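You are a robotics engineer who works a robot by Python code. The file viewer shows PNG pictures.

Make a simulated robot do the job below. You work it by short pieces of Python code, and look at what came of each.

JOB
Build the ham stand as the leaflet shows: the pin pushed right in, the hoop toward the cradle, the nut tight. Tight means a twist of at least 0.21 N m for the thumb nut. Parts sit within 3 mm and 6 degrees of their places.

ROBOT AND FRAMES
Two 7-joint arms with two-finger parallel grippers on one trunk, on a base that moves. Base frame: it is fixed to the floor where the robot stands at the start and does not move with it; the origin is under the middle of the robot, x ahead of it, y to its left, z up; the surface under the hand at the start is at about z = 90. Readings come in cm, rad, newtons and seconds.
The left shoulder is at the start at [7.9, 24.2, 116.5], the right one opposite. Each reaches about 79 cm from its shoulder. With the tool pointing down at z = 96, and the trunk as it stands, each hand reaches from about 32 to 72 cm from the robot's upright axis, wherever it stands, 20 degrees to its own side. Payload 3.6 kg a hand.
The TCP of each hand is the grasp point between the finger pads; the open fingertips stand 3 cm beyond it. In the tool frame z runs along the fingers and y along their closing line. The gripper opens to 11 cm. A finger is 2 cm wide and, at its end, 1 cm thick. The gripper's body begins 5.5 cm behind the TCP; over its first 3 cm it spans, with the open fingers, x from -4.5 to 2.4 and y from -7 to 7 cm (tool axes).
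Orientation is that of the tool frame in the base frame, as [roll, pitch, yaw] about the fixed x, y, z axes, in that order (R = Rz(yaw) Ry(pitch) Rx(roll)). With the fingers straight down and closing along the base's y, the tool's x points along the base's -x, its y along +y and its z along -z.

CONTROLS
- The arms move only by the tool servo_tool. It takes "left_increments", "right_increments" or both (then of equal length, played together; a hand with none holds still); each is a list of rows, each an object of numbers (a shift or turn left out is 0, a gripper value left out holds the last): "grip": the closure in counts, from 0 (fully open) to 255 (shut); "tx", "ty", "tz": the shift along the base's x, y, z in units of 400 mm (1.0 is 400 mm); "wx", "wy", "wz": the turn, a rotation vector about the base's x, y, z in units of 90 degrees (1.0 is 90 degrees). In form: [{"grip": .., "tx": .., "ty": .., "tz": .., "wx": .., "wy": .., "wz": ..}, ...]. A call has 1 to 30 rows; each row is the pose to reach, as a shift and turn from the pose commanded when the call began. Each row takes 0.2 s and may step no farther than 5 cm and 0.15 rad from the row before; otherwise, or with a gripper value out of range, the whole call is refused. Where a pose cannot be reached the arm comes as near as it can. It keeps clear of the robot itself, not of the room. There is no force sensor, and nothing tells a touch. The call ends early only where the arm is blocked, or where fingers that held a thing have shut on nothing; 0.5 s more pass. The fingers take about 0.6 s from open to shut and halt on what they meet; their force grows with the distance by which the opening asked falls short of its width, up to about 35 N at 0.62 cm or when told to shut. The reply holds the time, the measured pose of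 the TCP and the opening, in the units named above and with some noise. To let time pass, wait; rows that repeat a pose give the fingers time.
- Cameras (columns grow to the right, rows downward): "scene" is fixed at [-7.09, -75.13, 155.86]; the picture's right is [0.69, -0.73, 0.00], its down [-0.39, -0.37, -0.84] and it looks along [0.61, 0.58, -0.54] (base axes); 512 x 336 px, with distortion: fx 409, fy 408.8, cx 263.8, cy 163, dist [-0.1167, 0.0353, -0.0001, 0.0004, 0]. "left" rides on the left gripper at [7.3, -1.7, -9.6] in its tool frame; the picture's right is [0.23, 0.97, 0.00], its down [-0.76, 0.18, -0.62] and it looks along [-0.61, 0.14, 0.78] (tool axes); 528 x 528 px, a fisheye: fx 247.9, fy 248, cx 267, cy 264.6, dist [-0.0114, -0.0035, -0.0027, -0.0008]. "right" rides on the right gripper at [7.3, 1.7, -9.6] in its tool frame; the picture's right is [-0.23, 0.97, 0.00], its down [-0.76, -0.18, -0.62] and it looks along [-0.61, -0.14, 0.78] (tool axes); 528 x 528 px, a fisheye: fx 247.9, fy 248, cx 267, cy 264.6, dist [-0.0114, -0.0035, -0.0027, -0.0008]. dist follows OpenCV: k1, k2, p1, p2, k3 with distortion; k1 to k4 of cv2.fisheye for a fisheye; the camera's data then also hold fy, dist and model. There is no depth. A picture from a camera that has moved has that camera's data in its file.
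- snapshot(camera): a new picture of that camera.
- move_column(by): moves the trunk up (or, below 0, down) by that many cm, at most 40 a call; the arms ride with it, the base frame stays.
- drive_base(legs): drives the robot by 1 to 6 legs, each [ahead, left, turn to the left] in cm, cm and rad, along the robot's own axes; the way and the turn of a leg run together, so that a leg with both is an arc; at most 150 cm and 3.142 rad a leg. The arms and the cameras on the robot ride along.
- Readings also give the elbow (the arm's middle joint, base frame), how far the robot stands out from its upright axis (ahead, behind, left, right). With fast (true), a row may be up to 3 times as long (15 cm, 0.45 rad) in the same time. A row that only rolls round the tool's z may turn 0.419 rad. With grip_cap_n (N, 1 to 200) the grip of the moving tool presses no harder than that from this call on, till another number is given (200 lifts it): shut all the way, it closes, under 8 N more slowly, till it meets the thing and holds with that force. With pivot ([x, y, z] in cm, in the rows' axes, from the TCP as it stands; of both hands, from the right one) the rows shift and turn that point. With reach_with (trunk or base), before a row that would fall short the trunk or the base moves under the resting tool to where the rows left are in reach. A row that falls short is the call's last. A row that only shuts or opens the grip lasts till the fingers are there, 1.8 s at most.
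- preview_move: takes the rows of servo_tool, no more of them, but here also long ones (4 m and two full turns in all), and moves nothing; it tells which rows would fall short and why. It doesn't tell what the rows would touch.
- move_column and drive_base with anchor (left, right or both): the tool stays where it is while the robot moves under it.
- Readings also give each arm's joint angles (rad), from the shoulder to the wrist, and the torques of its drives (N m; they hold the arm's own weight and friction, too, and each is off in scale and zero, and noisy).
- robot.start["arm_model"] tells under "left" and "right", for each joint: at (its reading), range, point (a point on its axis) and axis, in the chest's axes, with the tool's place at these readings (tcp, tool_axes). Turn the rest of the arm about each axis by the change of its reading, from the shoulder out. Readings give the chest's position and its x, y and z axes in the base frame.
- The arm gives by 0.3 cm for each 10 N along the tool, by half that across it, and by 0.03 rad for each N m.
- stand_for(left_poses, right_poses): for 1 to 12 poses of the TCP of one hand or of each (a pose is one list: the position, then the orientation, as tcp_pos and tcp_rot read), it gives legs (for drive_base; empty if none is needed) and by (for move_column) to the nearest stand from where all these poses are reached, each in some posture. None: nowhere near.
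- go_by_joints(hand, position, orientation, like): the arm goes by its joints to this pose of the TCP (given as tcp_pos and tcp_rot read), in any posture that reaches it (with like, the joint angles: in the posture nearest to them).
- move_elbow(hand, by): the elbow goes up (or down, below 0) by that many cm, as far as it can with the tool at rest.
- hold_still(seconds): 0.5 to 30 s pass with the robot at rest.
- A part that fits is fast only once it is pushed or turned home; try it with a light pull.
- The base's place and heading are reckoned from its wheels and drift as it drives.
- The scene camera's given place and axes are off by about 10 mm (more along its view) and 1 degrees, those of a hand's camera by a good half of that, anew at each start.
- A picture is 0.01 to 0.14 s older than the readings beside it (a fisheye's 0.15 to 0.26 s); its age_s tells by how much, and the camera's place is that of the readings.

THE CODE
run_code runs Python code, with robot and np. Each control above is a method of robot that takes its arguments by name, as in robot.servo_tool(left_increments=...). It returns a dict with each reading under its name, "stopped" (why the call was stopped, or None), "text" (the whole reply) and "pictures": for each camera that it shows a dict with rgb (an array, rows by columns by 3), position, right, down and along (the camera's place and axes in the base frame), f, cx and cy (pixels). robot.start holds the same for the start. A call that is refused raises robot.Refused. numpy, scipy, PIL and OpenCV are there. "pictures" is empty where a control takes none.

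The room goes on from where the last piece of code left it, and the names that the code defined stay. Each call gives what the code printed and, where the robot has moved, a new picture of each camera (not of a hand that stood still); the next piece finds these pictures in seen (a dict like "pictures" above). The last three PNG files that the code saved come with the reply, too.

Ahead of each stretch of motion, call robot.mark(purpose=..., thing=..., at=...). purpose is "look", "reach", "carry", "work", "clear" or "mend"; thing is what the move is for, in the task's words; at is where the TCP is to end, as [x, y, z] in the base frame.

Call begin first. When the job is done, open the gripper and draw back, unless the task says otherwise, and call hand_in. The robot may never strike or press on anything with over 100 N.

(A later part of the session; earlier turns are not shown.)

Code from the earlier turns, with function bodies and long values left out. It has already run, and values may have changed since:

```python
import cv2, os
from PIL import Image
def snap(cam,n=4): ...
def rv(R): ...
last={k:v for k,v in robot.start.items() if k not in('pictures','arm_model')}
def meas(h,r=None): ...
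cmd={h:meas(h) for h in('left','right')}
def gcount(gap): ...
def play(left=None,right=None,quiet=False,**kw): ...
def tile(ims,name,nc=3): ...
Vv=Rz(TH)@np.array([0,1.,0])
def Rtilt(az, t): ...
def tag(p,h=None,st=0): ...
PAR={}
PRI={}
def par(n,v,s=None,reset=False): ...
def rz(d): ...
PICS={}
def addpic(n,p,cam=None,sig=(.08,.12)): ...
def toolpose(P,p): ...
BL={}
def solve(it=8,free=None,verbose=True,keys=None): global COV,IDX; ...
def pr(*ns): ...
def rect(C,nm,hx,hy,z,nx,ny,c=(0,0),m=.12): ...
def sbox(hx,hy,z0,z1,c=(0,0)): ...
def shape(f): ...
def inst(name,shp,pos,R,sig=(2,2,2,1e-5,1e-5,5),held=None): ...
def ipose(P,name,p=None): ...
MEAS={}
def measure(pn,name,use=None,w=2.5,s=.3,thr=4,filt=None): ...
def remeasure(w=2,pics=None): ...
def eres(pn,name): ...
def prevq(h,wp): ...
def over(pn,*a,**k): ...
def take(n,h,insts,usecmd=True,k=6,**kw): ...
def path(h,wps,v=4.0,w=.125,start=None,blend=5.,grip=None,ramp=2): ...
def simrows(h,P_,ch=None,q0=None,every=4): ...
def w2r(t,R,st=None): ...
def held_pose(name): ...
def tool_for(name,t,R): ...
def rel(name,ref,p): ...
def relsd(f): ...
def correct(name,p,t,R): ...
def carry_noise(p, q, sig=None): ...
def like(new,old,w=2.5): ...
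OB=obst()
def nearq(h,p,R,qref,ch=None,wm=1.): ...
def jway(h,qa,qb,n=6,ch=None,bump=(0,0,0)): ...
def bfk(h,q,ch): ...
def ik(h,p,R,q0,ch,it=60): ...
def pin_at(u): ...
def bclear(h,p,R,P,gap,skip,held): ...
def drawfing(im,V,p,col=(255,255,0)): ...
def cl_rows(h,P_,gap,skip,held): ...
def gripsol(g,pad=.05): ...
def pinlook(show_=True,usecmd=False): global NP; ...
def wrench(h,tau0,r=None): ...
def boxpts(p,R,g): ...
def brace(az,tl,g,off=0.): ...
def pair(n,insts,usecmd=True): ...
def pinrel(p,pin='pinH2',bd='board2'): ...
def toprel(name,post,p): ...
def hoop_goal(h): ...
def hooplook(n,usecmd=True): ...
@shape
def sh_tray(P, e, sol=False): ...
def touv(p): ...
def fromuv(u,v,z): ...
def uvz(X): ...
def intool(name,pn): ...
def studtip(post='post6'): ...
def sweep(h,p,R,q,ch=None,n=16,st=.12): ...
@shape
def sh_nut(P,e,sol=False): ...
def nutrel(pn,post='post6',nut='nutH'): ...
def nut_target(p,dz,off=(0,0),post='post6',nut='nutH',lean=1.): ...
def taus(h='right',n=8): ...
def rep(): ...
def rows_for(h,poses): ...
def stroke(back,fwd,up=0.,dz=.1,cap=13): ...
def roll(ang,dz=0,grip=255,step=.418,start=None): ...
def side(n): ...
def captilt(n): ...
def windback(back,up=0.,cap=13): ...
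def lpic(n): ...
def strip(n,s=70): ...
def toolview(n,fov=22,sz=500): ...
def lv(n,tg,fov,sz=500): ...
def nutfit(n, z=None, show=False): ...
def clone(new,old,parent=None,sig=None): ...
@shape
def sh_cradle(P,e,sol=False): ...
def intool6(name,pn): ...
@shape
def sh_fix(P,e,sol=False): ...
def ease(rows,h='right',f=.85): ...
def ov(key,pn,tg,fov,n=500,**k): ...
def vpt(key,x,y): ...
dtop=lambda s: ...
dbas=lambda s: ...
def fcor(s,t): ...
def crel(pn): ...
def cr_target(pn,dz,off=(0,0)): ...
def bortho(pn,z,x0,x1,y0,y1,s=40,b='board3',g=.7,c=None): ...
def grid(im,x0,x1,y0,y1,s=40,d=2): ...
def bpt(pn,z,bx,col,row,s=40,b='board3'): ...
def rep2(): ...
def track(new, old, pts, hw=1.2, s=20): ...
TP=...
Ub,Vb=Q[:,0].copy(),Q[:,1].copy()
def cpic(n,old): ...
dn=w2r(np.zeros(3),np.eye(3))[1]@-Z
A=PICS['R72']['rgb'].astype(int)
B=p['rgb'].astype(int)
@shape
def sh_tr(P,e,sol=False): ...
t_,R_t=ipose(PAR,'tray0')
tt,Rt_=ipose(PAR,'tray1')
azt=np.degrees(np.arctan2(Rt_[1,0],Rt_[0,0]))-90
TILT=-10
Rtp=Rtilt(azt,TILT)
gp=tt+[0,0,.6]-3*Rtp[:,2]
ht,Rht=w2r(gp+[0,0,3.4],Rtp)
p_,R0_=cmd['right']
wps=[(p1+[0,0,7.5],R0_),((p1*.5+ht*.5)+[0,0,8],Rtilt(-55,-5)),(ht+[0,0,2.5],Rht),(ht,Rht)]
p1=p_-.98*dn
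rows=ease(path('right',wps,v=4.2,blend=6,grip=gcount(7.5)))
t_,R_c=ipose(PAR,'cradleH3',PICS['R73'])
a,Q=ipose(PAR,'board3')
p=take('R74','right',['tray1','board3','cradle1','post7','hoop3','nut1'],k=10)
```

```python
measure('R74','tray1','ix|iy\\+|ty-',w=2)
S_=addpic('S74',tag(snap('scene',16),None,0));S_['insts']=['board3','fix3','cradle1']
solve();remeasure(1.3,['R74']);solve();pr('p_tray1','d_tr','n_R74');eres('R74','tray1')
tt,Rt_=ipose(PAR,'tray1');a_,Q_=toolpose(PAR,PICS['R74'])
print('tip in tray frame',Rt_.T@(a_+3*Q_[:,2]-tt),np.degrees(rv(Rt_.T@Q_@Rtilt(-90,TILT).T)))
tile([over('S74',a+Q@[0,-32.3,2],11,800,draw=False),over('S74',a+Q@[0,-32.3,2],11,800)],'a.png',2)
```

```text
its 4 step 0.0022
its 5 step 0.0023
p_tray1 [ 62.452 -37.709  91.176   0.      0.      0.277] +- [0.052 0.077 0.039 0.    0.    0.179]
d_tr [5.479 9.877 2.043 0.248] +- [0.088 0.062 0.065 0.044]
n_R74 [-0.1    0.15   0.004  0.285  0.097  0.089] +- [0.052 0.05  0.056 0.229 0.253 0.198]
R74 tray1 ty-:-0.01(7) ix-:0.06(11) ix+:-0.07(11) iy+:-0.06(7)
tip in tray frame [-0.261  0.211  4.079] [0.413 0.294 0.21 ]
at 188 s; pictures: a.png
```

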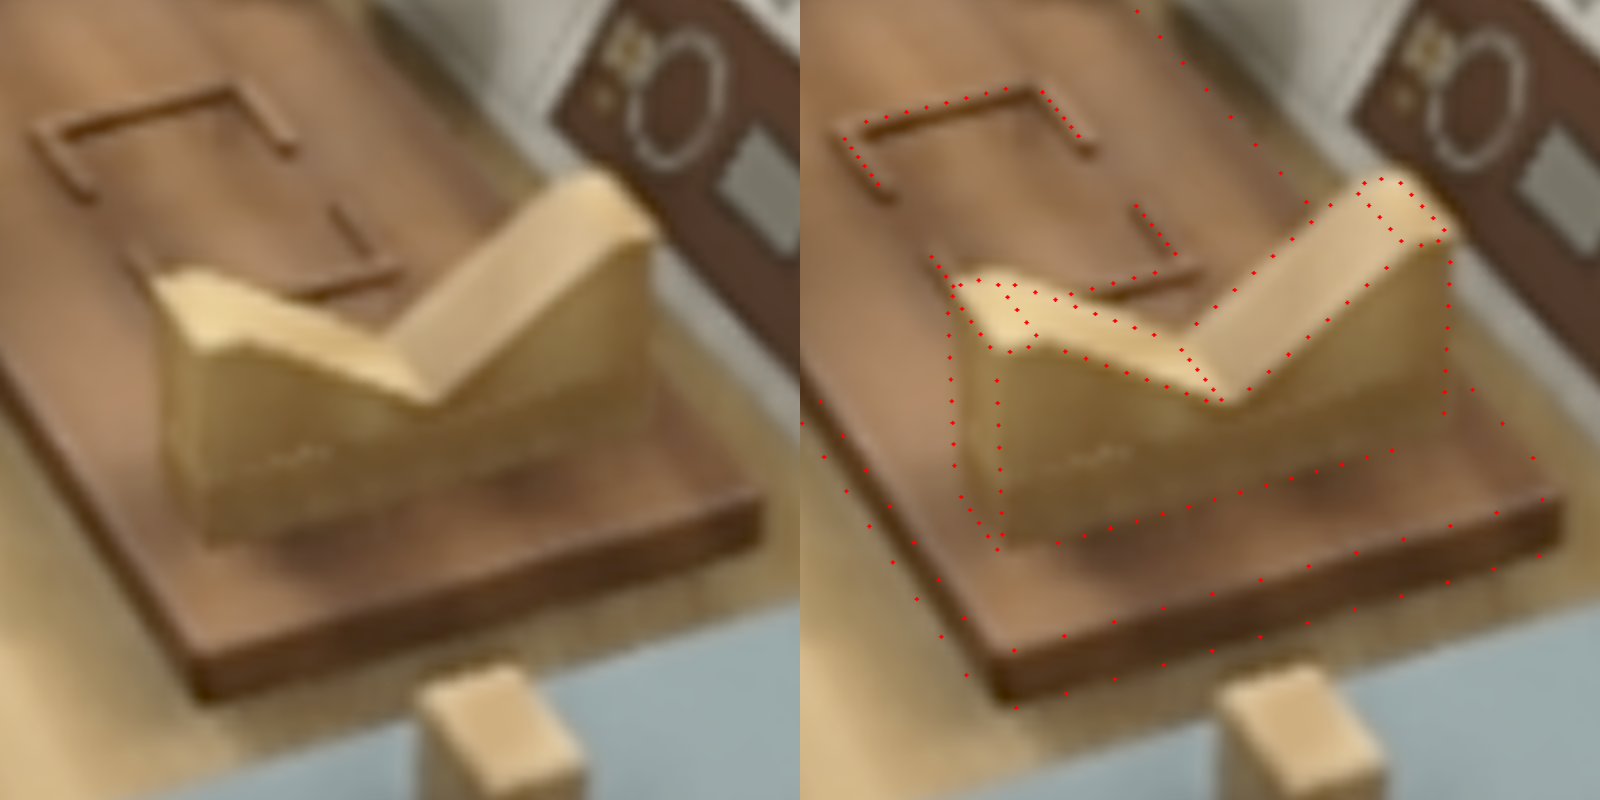

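```python
d=tt+[0,0,.62]-(a_+3*Q_[:,2])
tgt=cmd['right'][0]+w2r(np.zeros(3),np.eye(3))[1]@d;Rg=cmd['right'][1]
rows=path('right',[(tgt,Rg)],v=2,grip=gcount(7))
play(right=rows+[(tgt,Rg,255)],grip_cap_n=20)
if not last['stopped'] and 5<last['right_finger_gap']<5.8:
    a,Q=ipose(PAR,'board3');tplace=a+Q@[PAR['d_dow'][0],PAR['d_frm'][1],0]
    robot.mark(purpose='carry',thing='tray',at=(w2r(tplace,Q)[0]+[0,0,3.6]).round(1).tolist())
    play(right=path('right',[(tgt+[0,0,3.],Rg)],v=2,grip=255))
    Rh0=Rtilt(-90,TILT).T
    inst('trayH','tr',np.array([0,0,3.])+Rh0@[0,0,-.62],Rh0,sig=(.25,.03,.2,.3,.7,.3),held='tool')
    p=take('R75','right',['trayH'],k=10)
    measure('R75','trayH','ix|iy\\+|ty-',w=3.5)
    solve();remeasure(1.5,['R75']);solve();pr('p_trayH','d_tr');eres('R75','trayH');print(PRI['p_trayH'][0])
    tile([over('R75',ipose(PAR,'trayH',p)[0]+[0,0,1.5],70,800)],'a.png',1)
```

```text
t 190.7 stopped None base [3.71, 2.13, 0.502] chest [5.76, 3.16, 130.7]
left [ 45.92  25.9  119.54] err [-0.196  0.036  0.368] rerr [ 0.02 -0.3   0.25] gap 10.47 
   q [0.908, 0.435, -0.934, 2.185, 0.752, -1.419, 1.107] tau [10.86, -0.56, 5.88, 2.3, -0.31, 0.46, 0.04] elbow [10.44, 46.04, 112.18]
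right [ 62.96 -37.94  95.03] err [-0.22   0.048  0.307] rerr [ 0.11 -0.13  0.08] gap 5.44 
   q [0.998, 1.492, -1.494, 1.178, 2.3, -1.222, -1.29] tau [7.3, 7.55, 5.93, -0.1, 0.15, -0.09, 0.06] elbow [37.8, -41.58, 127.71]
t 191.9 stopped None base [3.71, 2.13, 0.502] chest [5.78, 3.15, 130.7]
left [ 45.97  25.87 119.48] err [-0.146  0.006  0.308] rerr [ 0.02 -0.3   0.25] gap 10.47 
   q [0.906, 0.435, -0.934, 2.185, 0.752, -1.419, 1.107] tau [10.99, -0.14, 5.94, 2.18, -0.3, 0.45, 0.06] elbow [10.44, 46.04, 112.18]
right [ 63.05 -38.    97.82] err [-0.13  -0.012  0.097] rerr [ 0.04 -0.02  0.16] gap 5.44 
   q [1.035, 1.545, -1.454, 1.237, 2.288, -1.304, -1.222] tau [7.86, 8.13, 6.47, 0.24, 0.24, -0.16, 0.09] elbow [37.32, -42.53, 129.21]
its 8 step 0.0055
its 4 step 0.0024
p_trayH [ 0.26   0.03   3.506 -0.111  0.235  0.035] +- [0.054 0.014 0.065 0.263 0.254 0.164]
d_tr [5.489 9.897 2.037 0.249] +- [0.088 0.06  0.063 0.044]
R75 trayH ty-:-0.12(7) ix-:0.02(10) ix+:0.07(11) iy+:0.05(7)
[0.108 0.    3.611 0.    0.    0.   ]
at 192 s; pictures: scene, right, a.png
```

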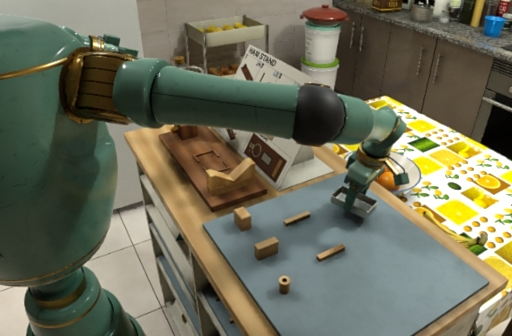

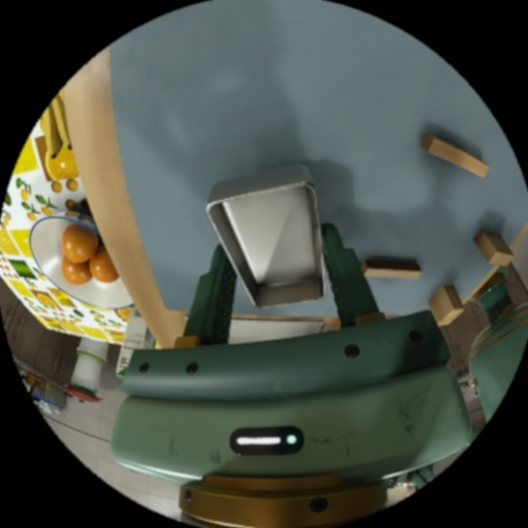

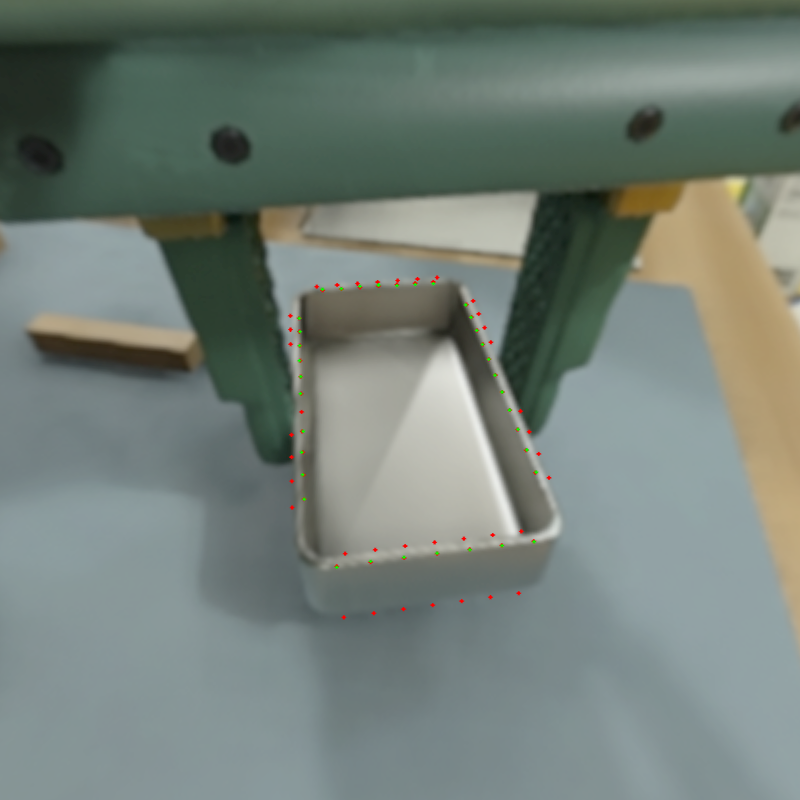

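```python
a,Q=ipose(PAR,'board3');azb=np.degrees(np.arctan2(Q[1,0],Q[0,0]))
cc=uvz(a+Q@[0,-32.4,0]);OB['cradle']=(np.array([cc[0]-6.3,cc[1]-1.7,80]),np.array([cc[0]+6.3,cc[1]+1.7,98.5]));OB.pop('tray',None)
fy=PAR['d_frm'][1];fx=PAR['d_dow'][0]
def tr_pose(x,y,z): return w2r(*tool_for('trayH',a+Q@[fx+x,y,z],Q))
p0,R0_=cmd['right']
w1=tr_pose(6,-42,8.2);w2=tr_pose(0,-24,8.2);w3=tr_pose(0,fy-.3,4.);h1=tr_pose(0,fy,1.6)
rows=ease(path('right',[w1,w2,w3,h1],v=4.2,blend=6,grip=255))
HB=[list(held_pose('trayH')[0]+held_pose('trayH')[1]@[x,y,0])+[0] for x in(-2.75,2.75) for y in(-5,-2.5,0,2.5,5)]
q=simrows('right',rows,every=3);cl_rows('right',rows,5.5,(),HB)
print(prevq('right',rows+[tr_pose(0,fy,0)+(255,)]));print(q,uvz(h1[0]-19*h1[1][:,2]))
```

```text
2 [ 1.05  1.67 -1.43  1.65  2.1  -1.22 -0.78] elbow [ 34. -44. 131.] wrist [ 59. -35. 119.]
   5 [ 1.06  1.7  -1.35  2.1   1.88 -1.26 -0.09] elbow [ 34. -45. 132.] wrist [ 52. -25. 122.]
   8 [ 1.11  1.39 -1.29  2.2   1.79 -1.49  0.45] elbow [ 40. -40. 127.] wrist [ 50. -13. 123.]
   11 [ 1.13  1.   -1.33  2.03  1.69 -1.6   0.68] elbow [ 46. -31. 122.] wrist [ 51.  -2. 120.]
   14 [ 1.07  0.93 -1.35  1.94  1.59 -1.54  0.64] elbow [ 46. -29. 120.] wrist [ 51.  -1. 116.]
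  rows 15 err 0.001 margin 0.31 maxdq 0.23
[4.  4.7 5.9 5.5 3.9 3.5 1.8 1.9 1.9 1.9 2.3 5.  3.1 1.9 1.7]
every row is in reach
[ 1.072  0.933 -1.348  1.938  1.595 -1.538  0.643] [ -0.228 -22.845 116.092]
at 192 s; pictures: scene
```

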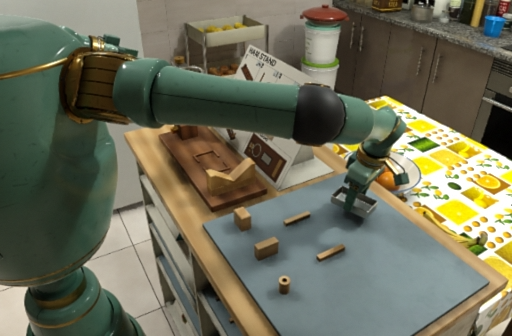

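```python
play(right=rows)
p=take('R76','right',['trayH','board3','fix3','cradle1','post7'],k=10);carry_noise(p,PICS['R69'])
tile([cv2.resize(p['rgb'],(800,800),interpolation=cv2.INTER_CUBIC),over('R76',a+Q@[0,-23,0],85,800,upv=Vv)],'a.png',2)
```

```text
t 195.1 stopped None base [3.71, 2.13, 0.502] chest [5.78, 3.17, 130.73]
left [ 45.97  25.89 119.48] err [-0.146  0.026  0.308] rerr [ 0.02 -0.3   0.25] gap 10.47 
   q [0.906, 0.435, -0.934, 2.183, 0.75, -1.419, 1.105] tau [10.81, 0.14, 5.87, 2.13, -0.36, 0.54, 0.0] elbow [10.65, 46.2, 112.63]
right [52.08  2.77 97.67] err [-0.035  0.117  0.264] rerr [0.14 0.05 0.28] gap 5.44 
   q [1.077, 0.939, -1.351, 1.948, 1.599, -1.538, 0.642] tau [12.57, 1.63, 7.02, 3.12, -0.07, 0.1, 0.04] elbow [46.32, -29.01, 120.4]
at 195 s; pictures: scene, right, a.png
```

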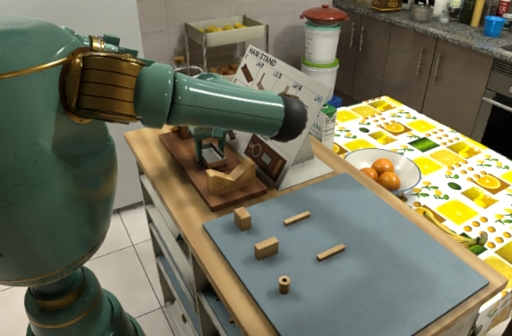

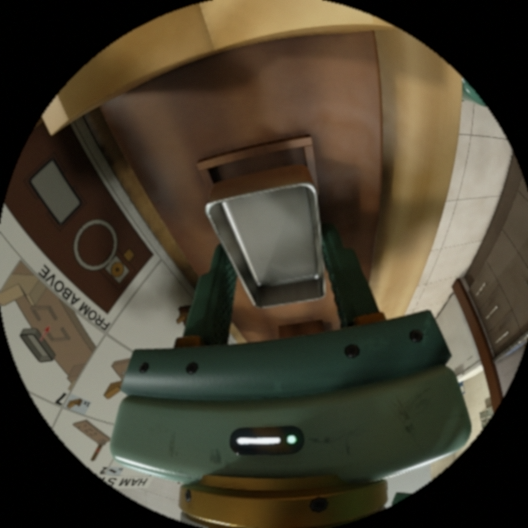

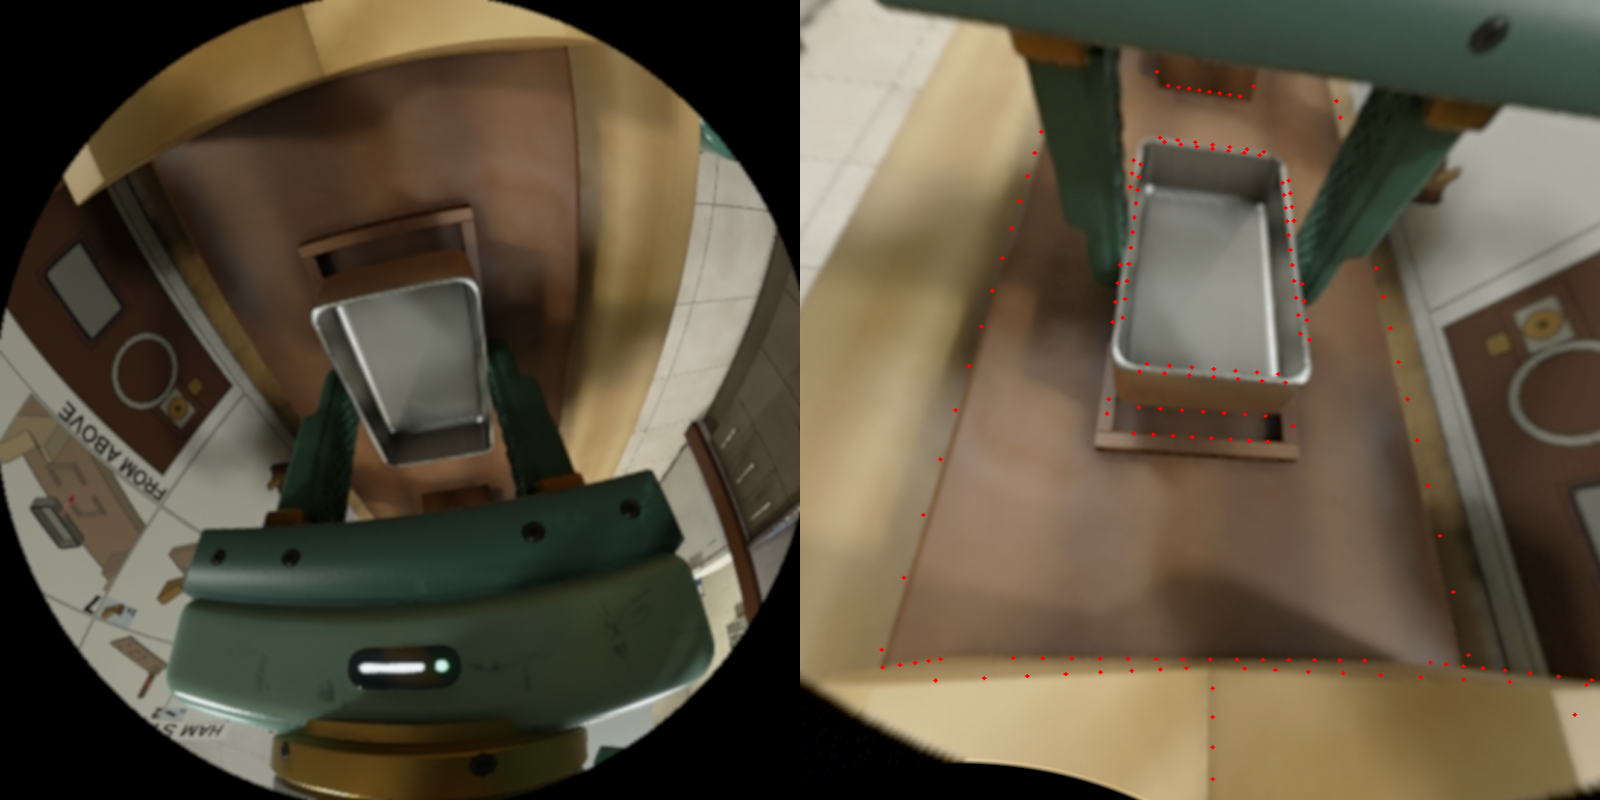

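```python
def trel(pn,nm='trayH'):
    def f():
        t,w=rel(nm,'board3',PICS[pn]);return np.r_[t-[PAR['d_dow'][0],PAR['d_frm'][1],0],w]
    return f
measure('R76','trayH','ix|iy\\+|ty-',w=1.5);measure('R76','board3','tx|sby-',w=2.5);measure('R76','cradle1','m|sl.\\+',w=3)
solve();remeasure(1.5,['R76']);solve();pr('n_R76','p_cradle1','d_frm')
for k in MEAS:
    if k[0]=='R76':eres(*k)
print(relsd(trel('R76')))
b3=(-4.5,4.5,-27,-12)
tile([grid(bortho(n,.6,*b3,s=70),*b3,s=70,d=1) for n in('R76','R72')],'a.png',1)
```

```text
its 6 step 0.0027
its 3 step 0.0029
n_R76 [-0.014  0.001  0.228 -0.07  -0.035  0.046] +- [0.063 0.068 0.04  0.13  0.245 0.143]
p_cradle1 [ -0.003 -32.423   0.113   0.044  -0.011  -0.152] +- [0.058 0.051 0.197 0.185 0.298 0.187]
d_frm [  0.    -19.437   3.254   5.469   0.41    0.658   1.6  ] +- [0.05  0.047 0.044 0.047 0.077 0.049 0.3  ]
R76 trayH ty-:0.10(7) ix-:0.19(8) ix+:0.11(10) iy+:-0.17(7)
R76 board3 tx-:-0.04(9) tx+:0.36(8) sby-:0.03(8)
R76 cradle1 sl++:-0.02(5) sl-+:0.01(8)
(array([-0.127,  0.051,  2.009, -0.454,  0.018,  0.189]), array([0.042, 0.086, 0.064, 0.231, 0.345, 0.167]))
at 195 s; pictures: a.png
```

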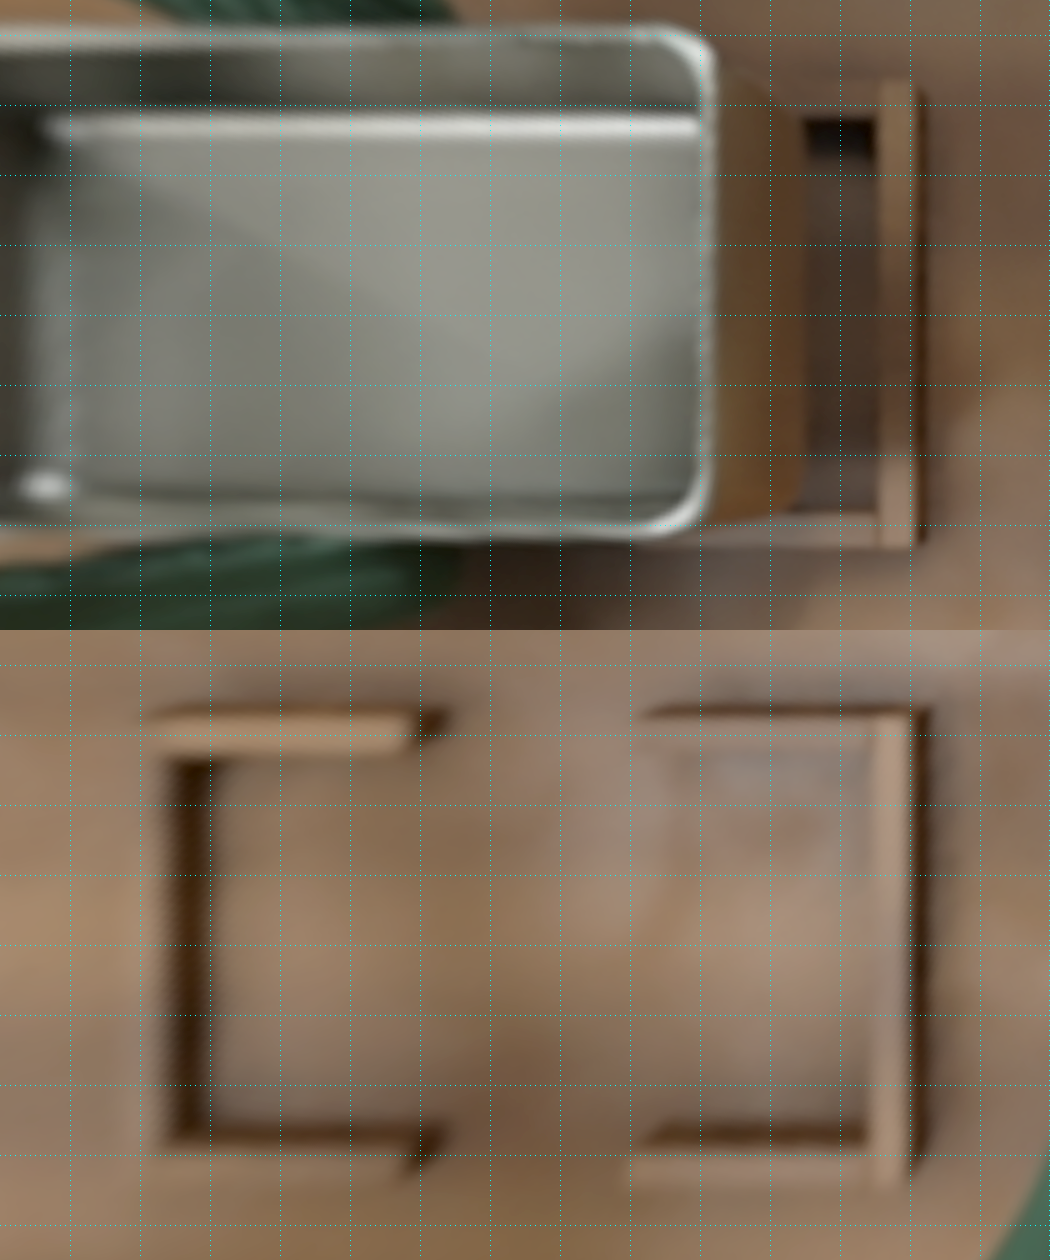

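```python
FC=np.array([-.01,-19.49])
def tr_target(pn,dz,off=(0,0)):
    a,Q=ipose(PAR,'board3');return correct('trayH',PICS[pn],a+Q@[FC[0]+off[0],FC[1]+off[1],dz],Q)
c1=tr_target('R76',.95);print(c1[0]-cmd['right'][0],np.degrees(rv(c1[1]@cmd['right'][1].T)))
play(right=ease(path('right',[c1],v=1.2,grip=255)))
tau0=np.array(last['right_joint torques']);e0=meas('right')[0]-cmd['right'][0]
def tpic(n,old):
    pn='R%d'%n;p=take(pn,'right',['trayH','board3','fix3','cradle1','post7'],False,k=10);carry_noise(p,PICS[old])
    like(pn,old,3);solve();remeasure(1.5,[pn]);solve();t,w=rel('trayH','board3',p);print((t-np.r_[FC,0]).round(3),w.round(2));eres(pn,'trayH')
tpic(77,'R76')
b4=(-4.5,4.5,-27,-19)
tile([grid(bortho(n,.6,*b4,s=70),*b4,s=70,d=1) for n in('R76','R77')],'a.png',2)
```

```text
[ 0.058 -0.148 -1.062] [ 0.433 -0.136 -0.189]
t 196.0 stopped None base [3.71, 2.13, 0.502] chest [5.69, 3.18, 130.74]
left [ 45.9   25.93 119.51] err [-0.216  0.066  0.338] rerr [ 0.02 -0.3   0.25] gap 10.47 
   q [0.906, 0.435, -0.935, 2.183, 0.75, -1.417, 1.105] tau [10.47, -0.38, 5.82, 2.25, -0.35, 0.52, 0.06] elbow [10.91, 46.12, 112.69]
right [52.    2.71 96.79] err [-0.173  0.206  0.446] rerr [-0.05  0.   -0.01] gap 5.44 
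   q [1.054, 0.937, -1.351, 1.937, 1.569, -1.51, 0.634] tau [10.63, 2.95, 5.5, 2.84, -0.32, -0.16, 0.06] elbow [46.05, -29.01, 120.06]
its 8 step 0.0119
its 5 step 0.0013
[-0.139 -0.018  0.993] [-0.44 -0.12 -0.03]
R77 trayH ty-:0.51(7) ix-:0.05(7) ix+:0.11(11) iy+:-0.36(7)
at 196 s; pictures: scene, right, a.png
```

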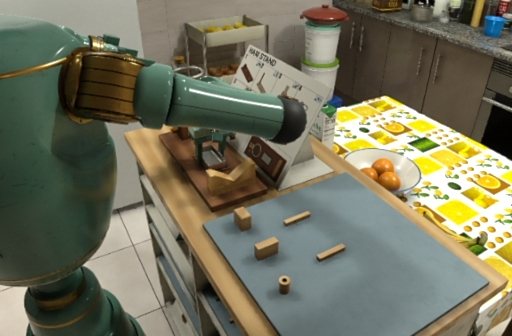

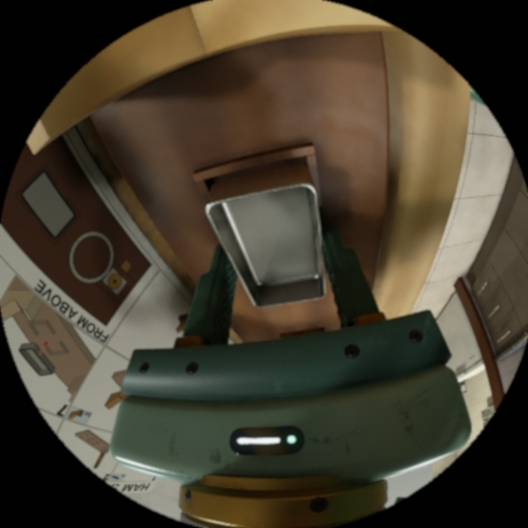

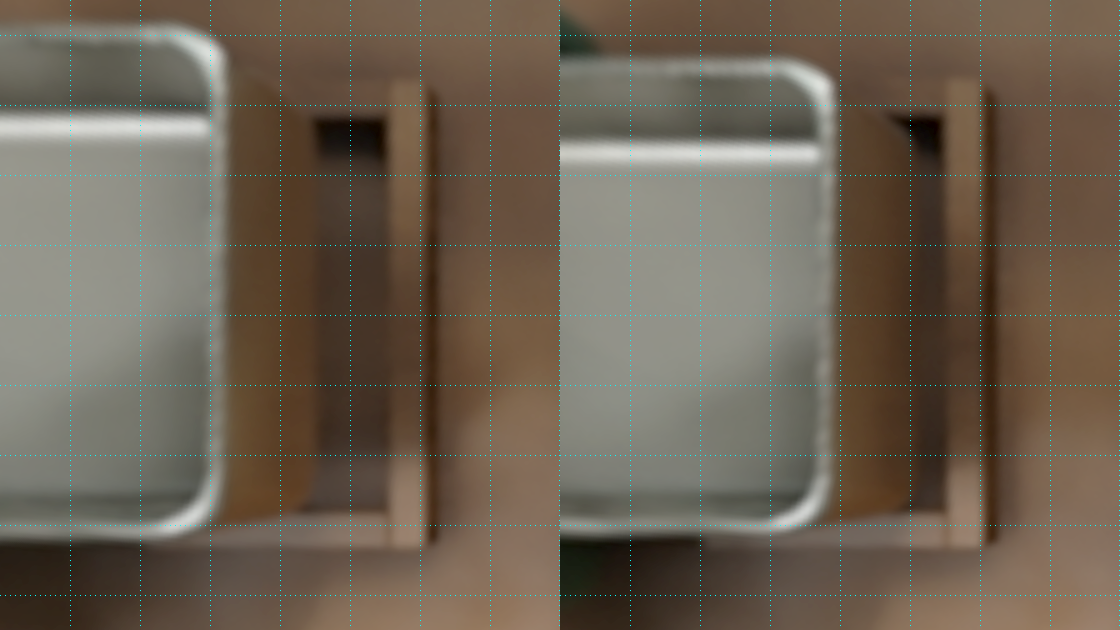

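```python
print(wrench('right',np.array([12.57, 1.63, 7.02, 3.12, -0.07, 0.1, 0.04])))
L_=take('L77','left',['board3','post7','hoop3','nut1'],False,k=10);carry_noise(L_,PICS['L49'])
A=PICS['R76']['rgb'].astype(int);B=PICS['R77']['rgb'].astype(int)
tile([cv2.resize(np.clip(128+3*(B-A),0,255).astype(np.uint8)[130:330,170:370],(800,800)),cv2.resize(L_['rgb'][::-1,::-1],(800,800),interpolation=cv2.INTER_CUBIC)],'a.png',2)
tile([strip(n) for n in('L66','L77')],'b.png',1)
S_=addpic('S77',tag(snap('scene',16),None,0));S_['insts']=['board3','fix3','cradle1','trayH'];S_['with']='R77'
tile([over('S77',a+Q@[0,-22,5],14,800,draw=False),over('S77',a+Q@[0,-22,5],14,800)],'c.png',2)
```

```text
[ 0.793 -0.883 -4.413]
at 196 s; pictures: a.png, b.png, c.png
```

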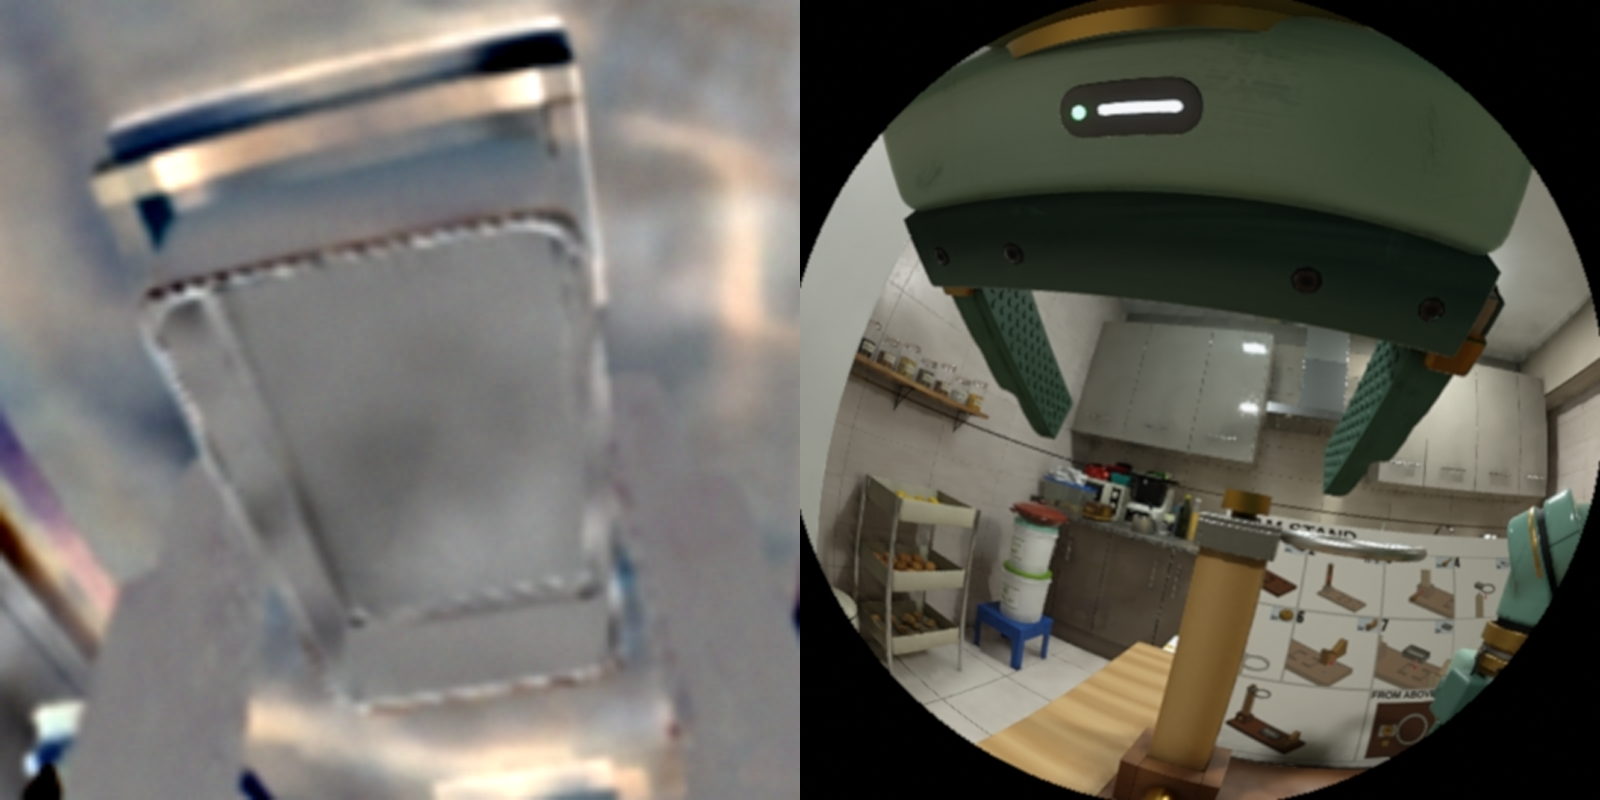

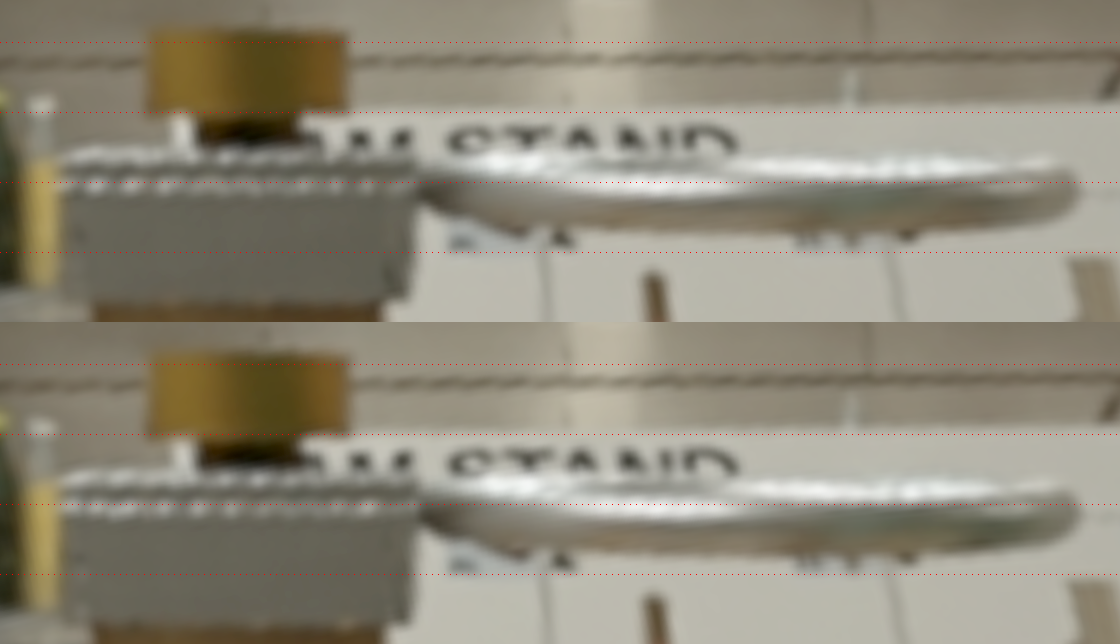

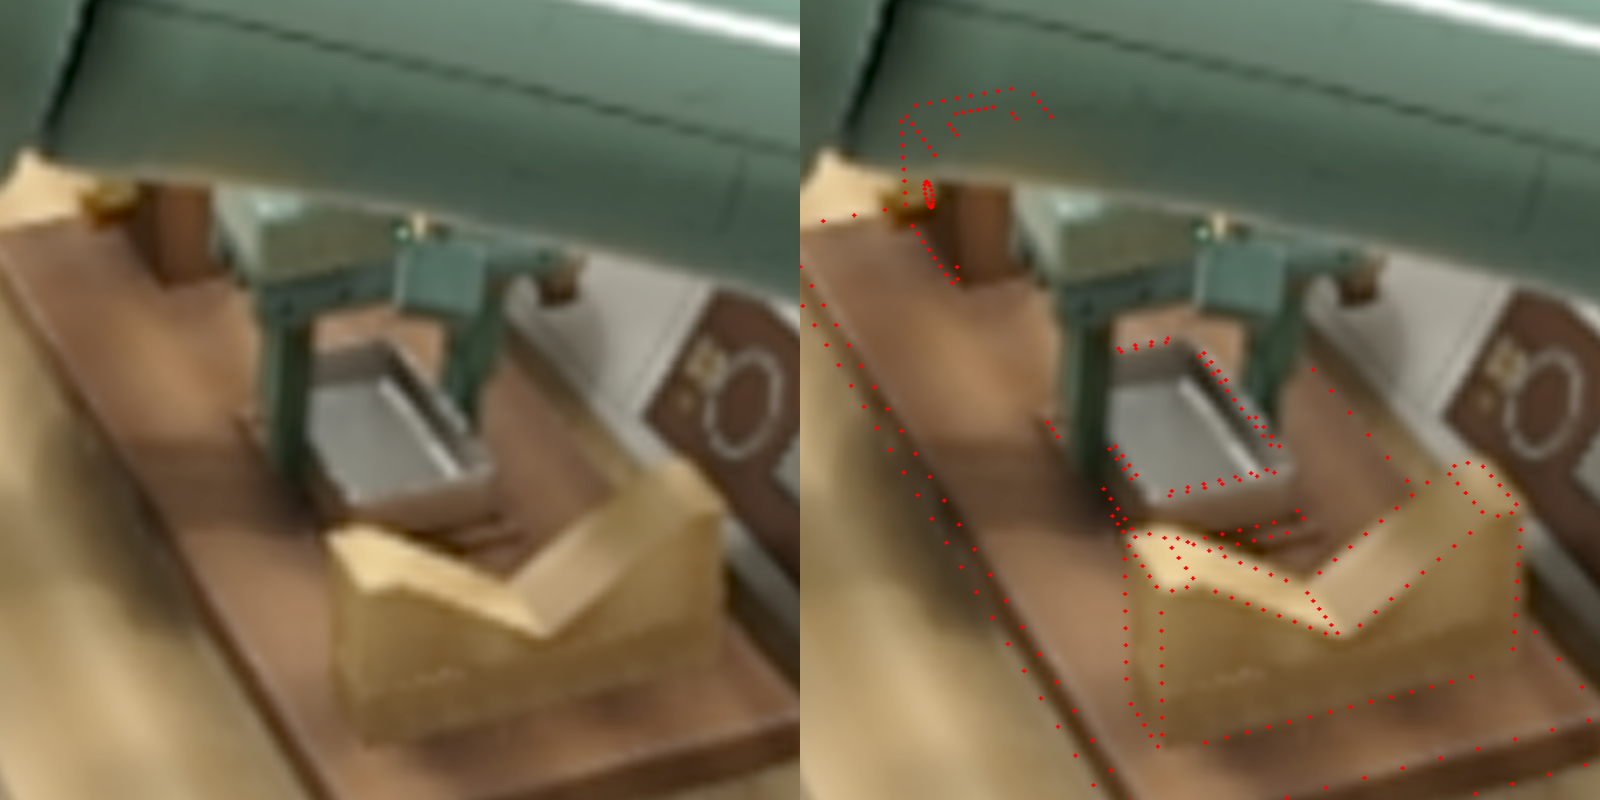

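```python
FC=np.array([-.03,-19.59])
tau0=np.array([12.57, 1.63, 7.02, 3.12, -0.07, 0.1, 0.04]);e0=np.array([-.1,.13,.24])
p_,R0_=cmd['right'];p1=p_+.11*Ub-.09*Vb
play(right=[(p1,R0_,255),(p1+.12*dn,R0_,255)],quiet=True);F=rep2()
tpic(78,'R77')
tile([grid(bortho(n,.78,*b4,s=70),*b4,s=70,d=1) for n in('R77','R78')],'a.png',2)
```

```text
t 196.5 [52.02  2.66 96.79] derr [-0.14  0.14  0.33] rerr [ 0.08  0.03 -0.06] F [ 1.2 -2.4 -7.8] gap 5.44 [9.15, 3.61, 4.36, 1.72, -0.35, -0.57, -0.03] None
its 8 step 0.004
its 7 step 0.002
[-0.083  0.046  0.99 ] [-0.51  0.03 -0.19]
R78 trayH ty-:0.43(7) ix-:0.04(7) ix+:0.10(11) iy+:-0.29(7)
at 197 s; pictures: scene, a.png
```

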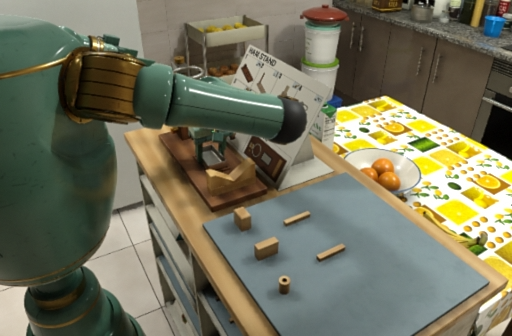

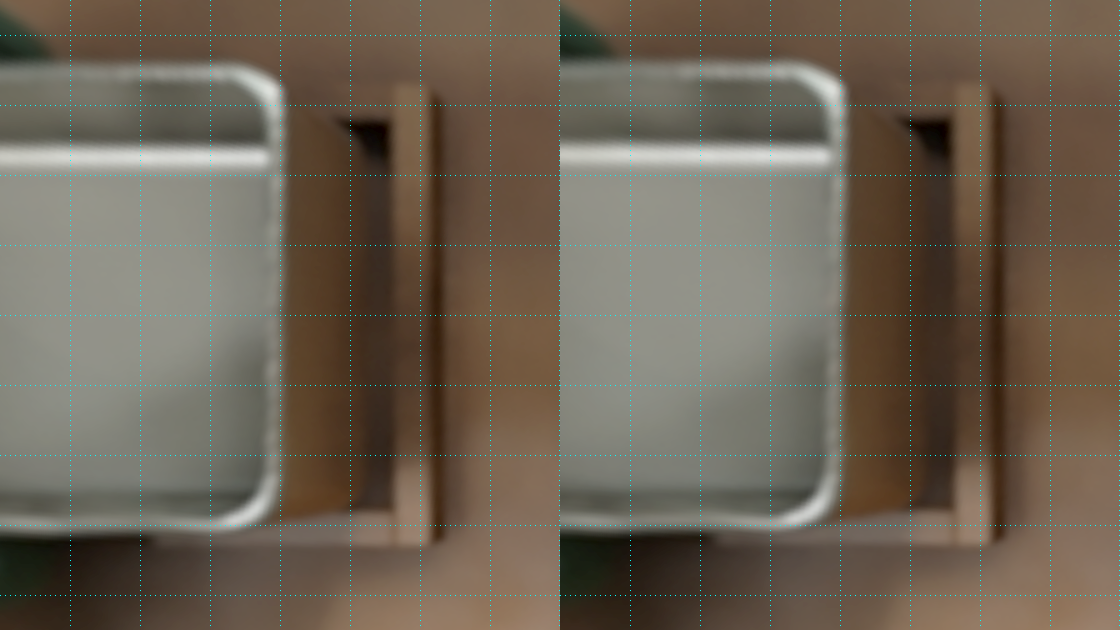

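```python
p_,R0_=cmd['right']
play(right=[(p_-.14*dn,R0_,255),(p_-.24*dn,R0_,255),(p_-.08*dn,R0_,255)],quiet=True);F=rep2()
tpic(79,'R78')
tile([grid(bortho(n,.78,*b4,s=70),*b4,s=70,d=1) for n in('R78','R79')],'a.png',2)
```

```text
t 197.3 [52.06  2.48 96.75] derr [-0.1  -0.04  0.21] rerr [ 0.51 -0.33  0.07] F [-0.1 -2.2 -2.8] gap 5.44 [10.76, 3.17, 5.73, 2.69, -0.1, -0.28, 0.05] None
its 7 step 0.0026
its 5 step 0.0024
[-0.018 -0.039  0.964] [-0.16 -0.07 -0.14]
R79 trayH ty-:0.55(7) ix-:0.06(7) ix+:0.07(10) iy+:-0.25(7)
at 197 s; pictures: scene, a.png
```

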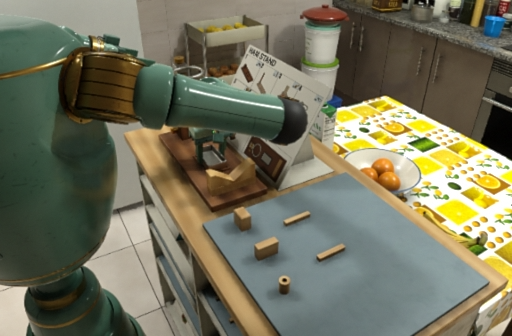

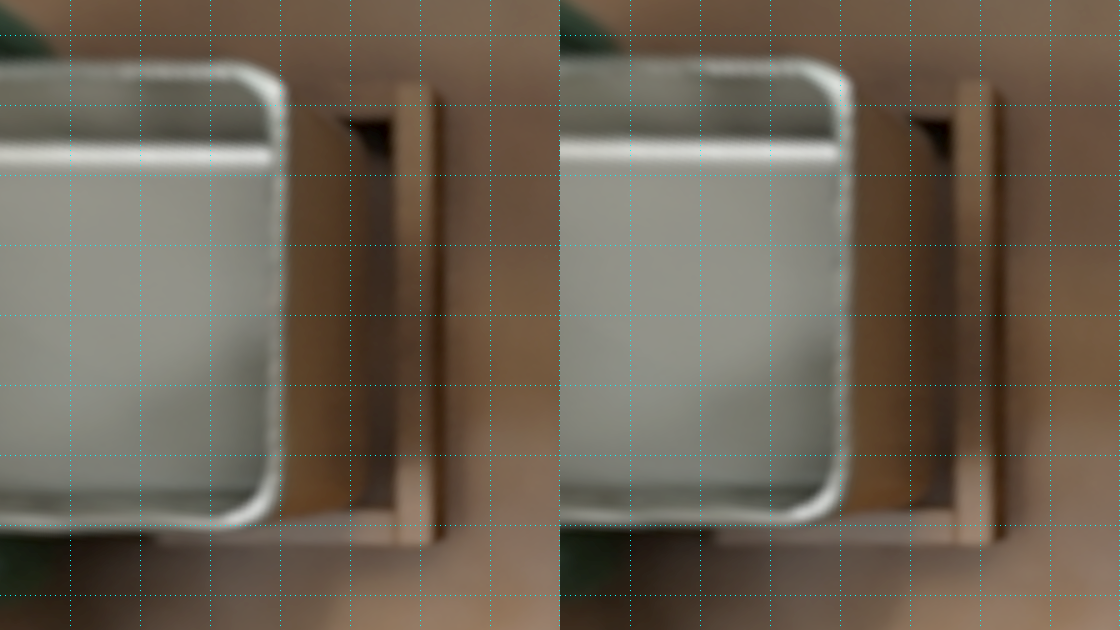

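```python
def tv(n,draw=False):
    p=PICS[n];t,R=ipose(PAR,'trayH',p);im=over(n,t+R@[0,-4.9,.7],34,700,g=.55,draw=draw,upv=R[:,1],insts=['trayH'])[190:520]
    return im
tile([tv('R75'),tv('R75',True),tv('R76'),tv('R76',True),tv('R79'),tv('R79',True)],'a.png',2)
tt,_=ipose(PAR,'tray1')
print([n for n in PICS if 'tray0' in PICS[n].get('insts',[])])
S_=addpic('S79',tag(snap('scene',16),None,0));S_['insts']=['board3','fix3','cradle1','trayH'];S_['with']='R79'
tile([over('S72',tt+[0,0,1],9,700,draw=False),over('S79',a+Q@[0,-20,1],8,700,draw=False,g=.55)],'b.png',2)
```

```text
['R0', 'L0', 'R2', 'R3', 'R4', 'R5', 'R6', 'R7', 'R15', 'R16', 'R19', 'R35', 'S9']
at 197 s; pictures: a.png, b.png
```

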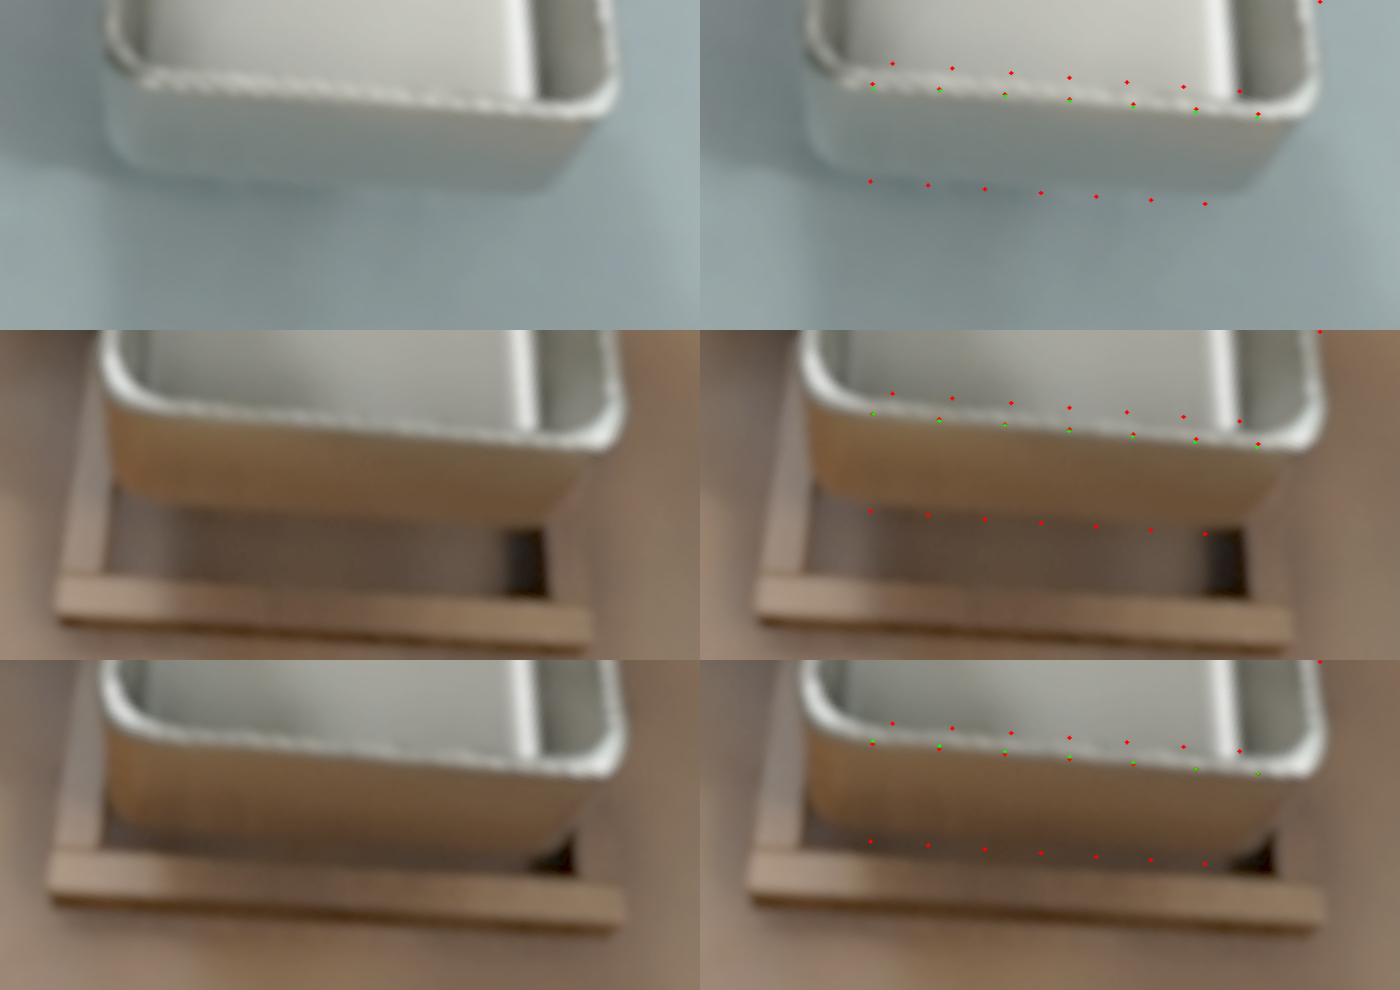

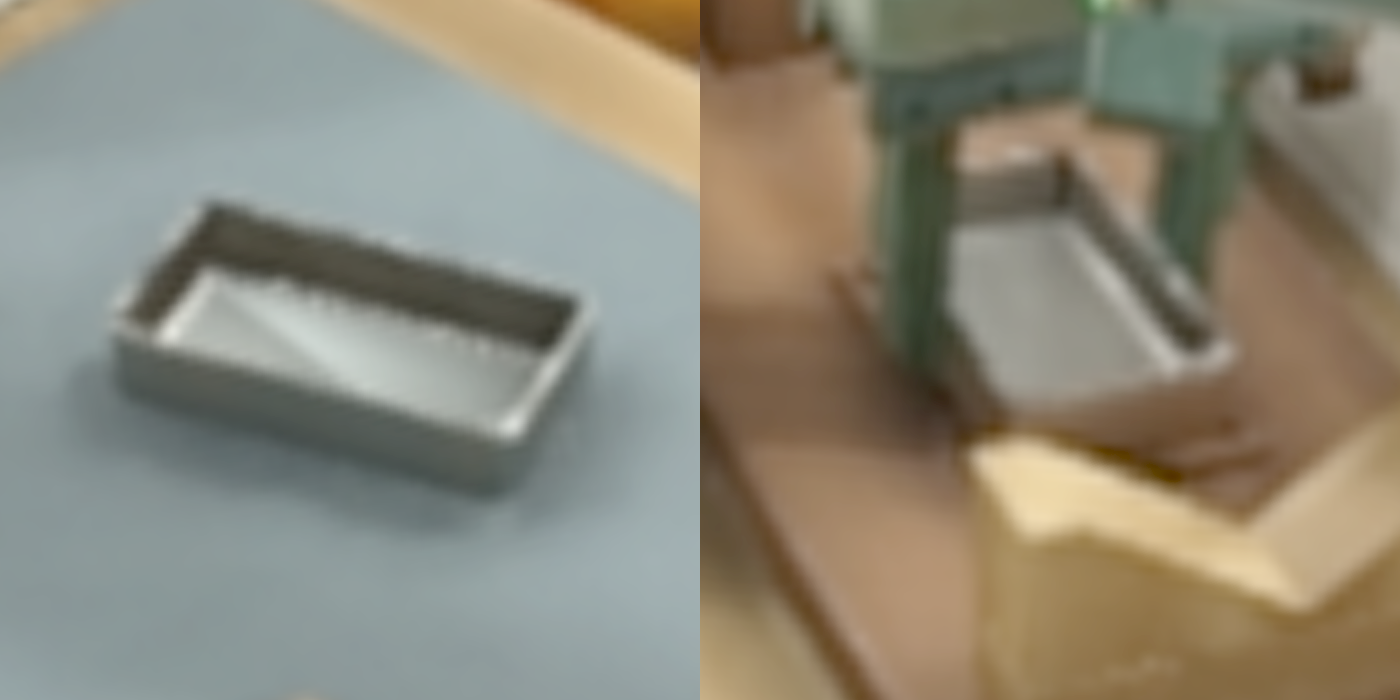

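```python
p_,R0_=cmd['right'];p1=p_-.11*Vb
play(right=[(p1-.12*dn,R0_,255),(p1,R0_,255),(p1+.12*dn,R0_,255)],quiet=True);F=rep2()
tpic(80,'R79')
tile([tv('R79'),tv('R80')],'a.png',2)
```

```text
t 198.1 [52.02  2.34 96.48] derr [-0.11 -0.07  0.06] rerr [ 0.   -0.24  0.11] F [-1.1 -2.5  0.4] gap 5.44 [11.89, 2.53, 6.31, 3.35, 0.08, -0.23, 0.16] None
its 8 step 0.0043
its 3 step 0.0022
[ 0.048 -0.264  0.782] [-0.5   0.16 -0.3 ]
R80 trayH ty-:0.37(7) ix-:-0.00(7) ix+:0.04(10) iy+:-0.12(7)
at 198 s; pictures: scene, a.png
```

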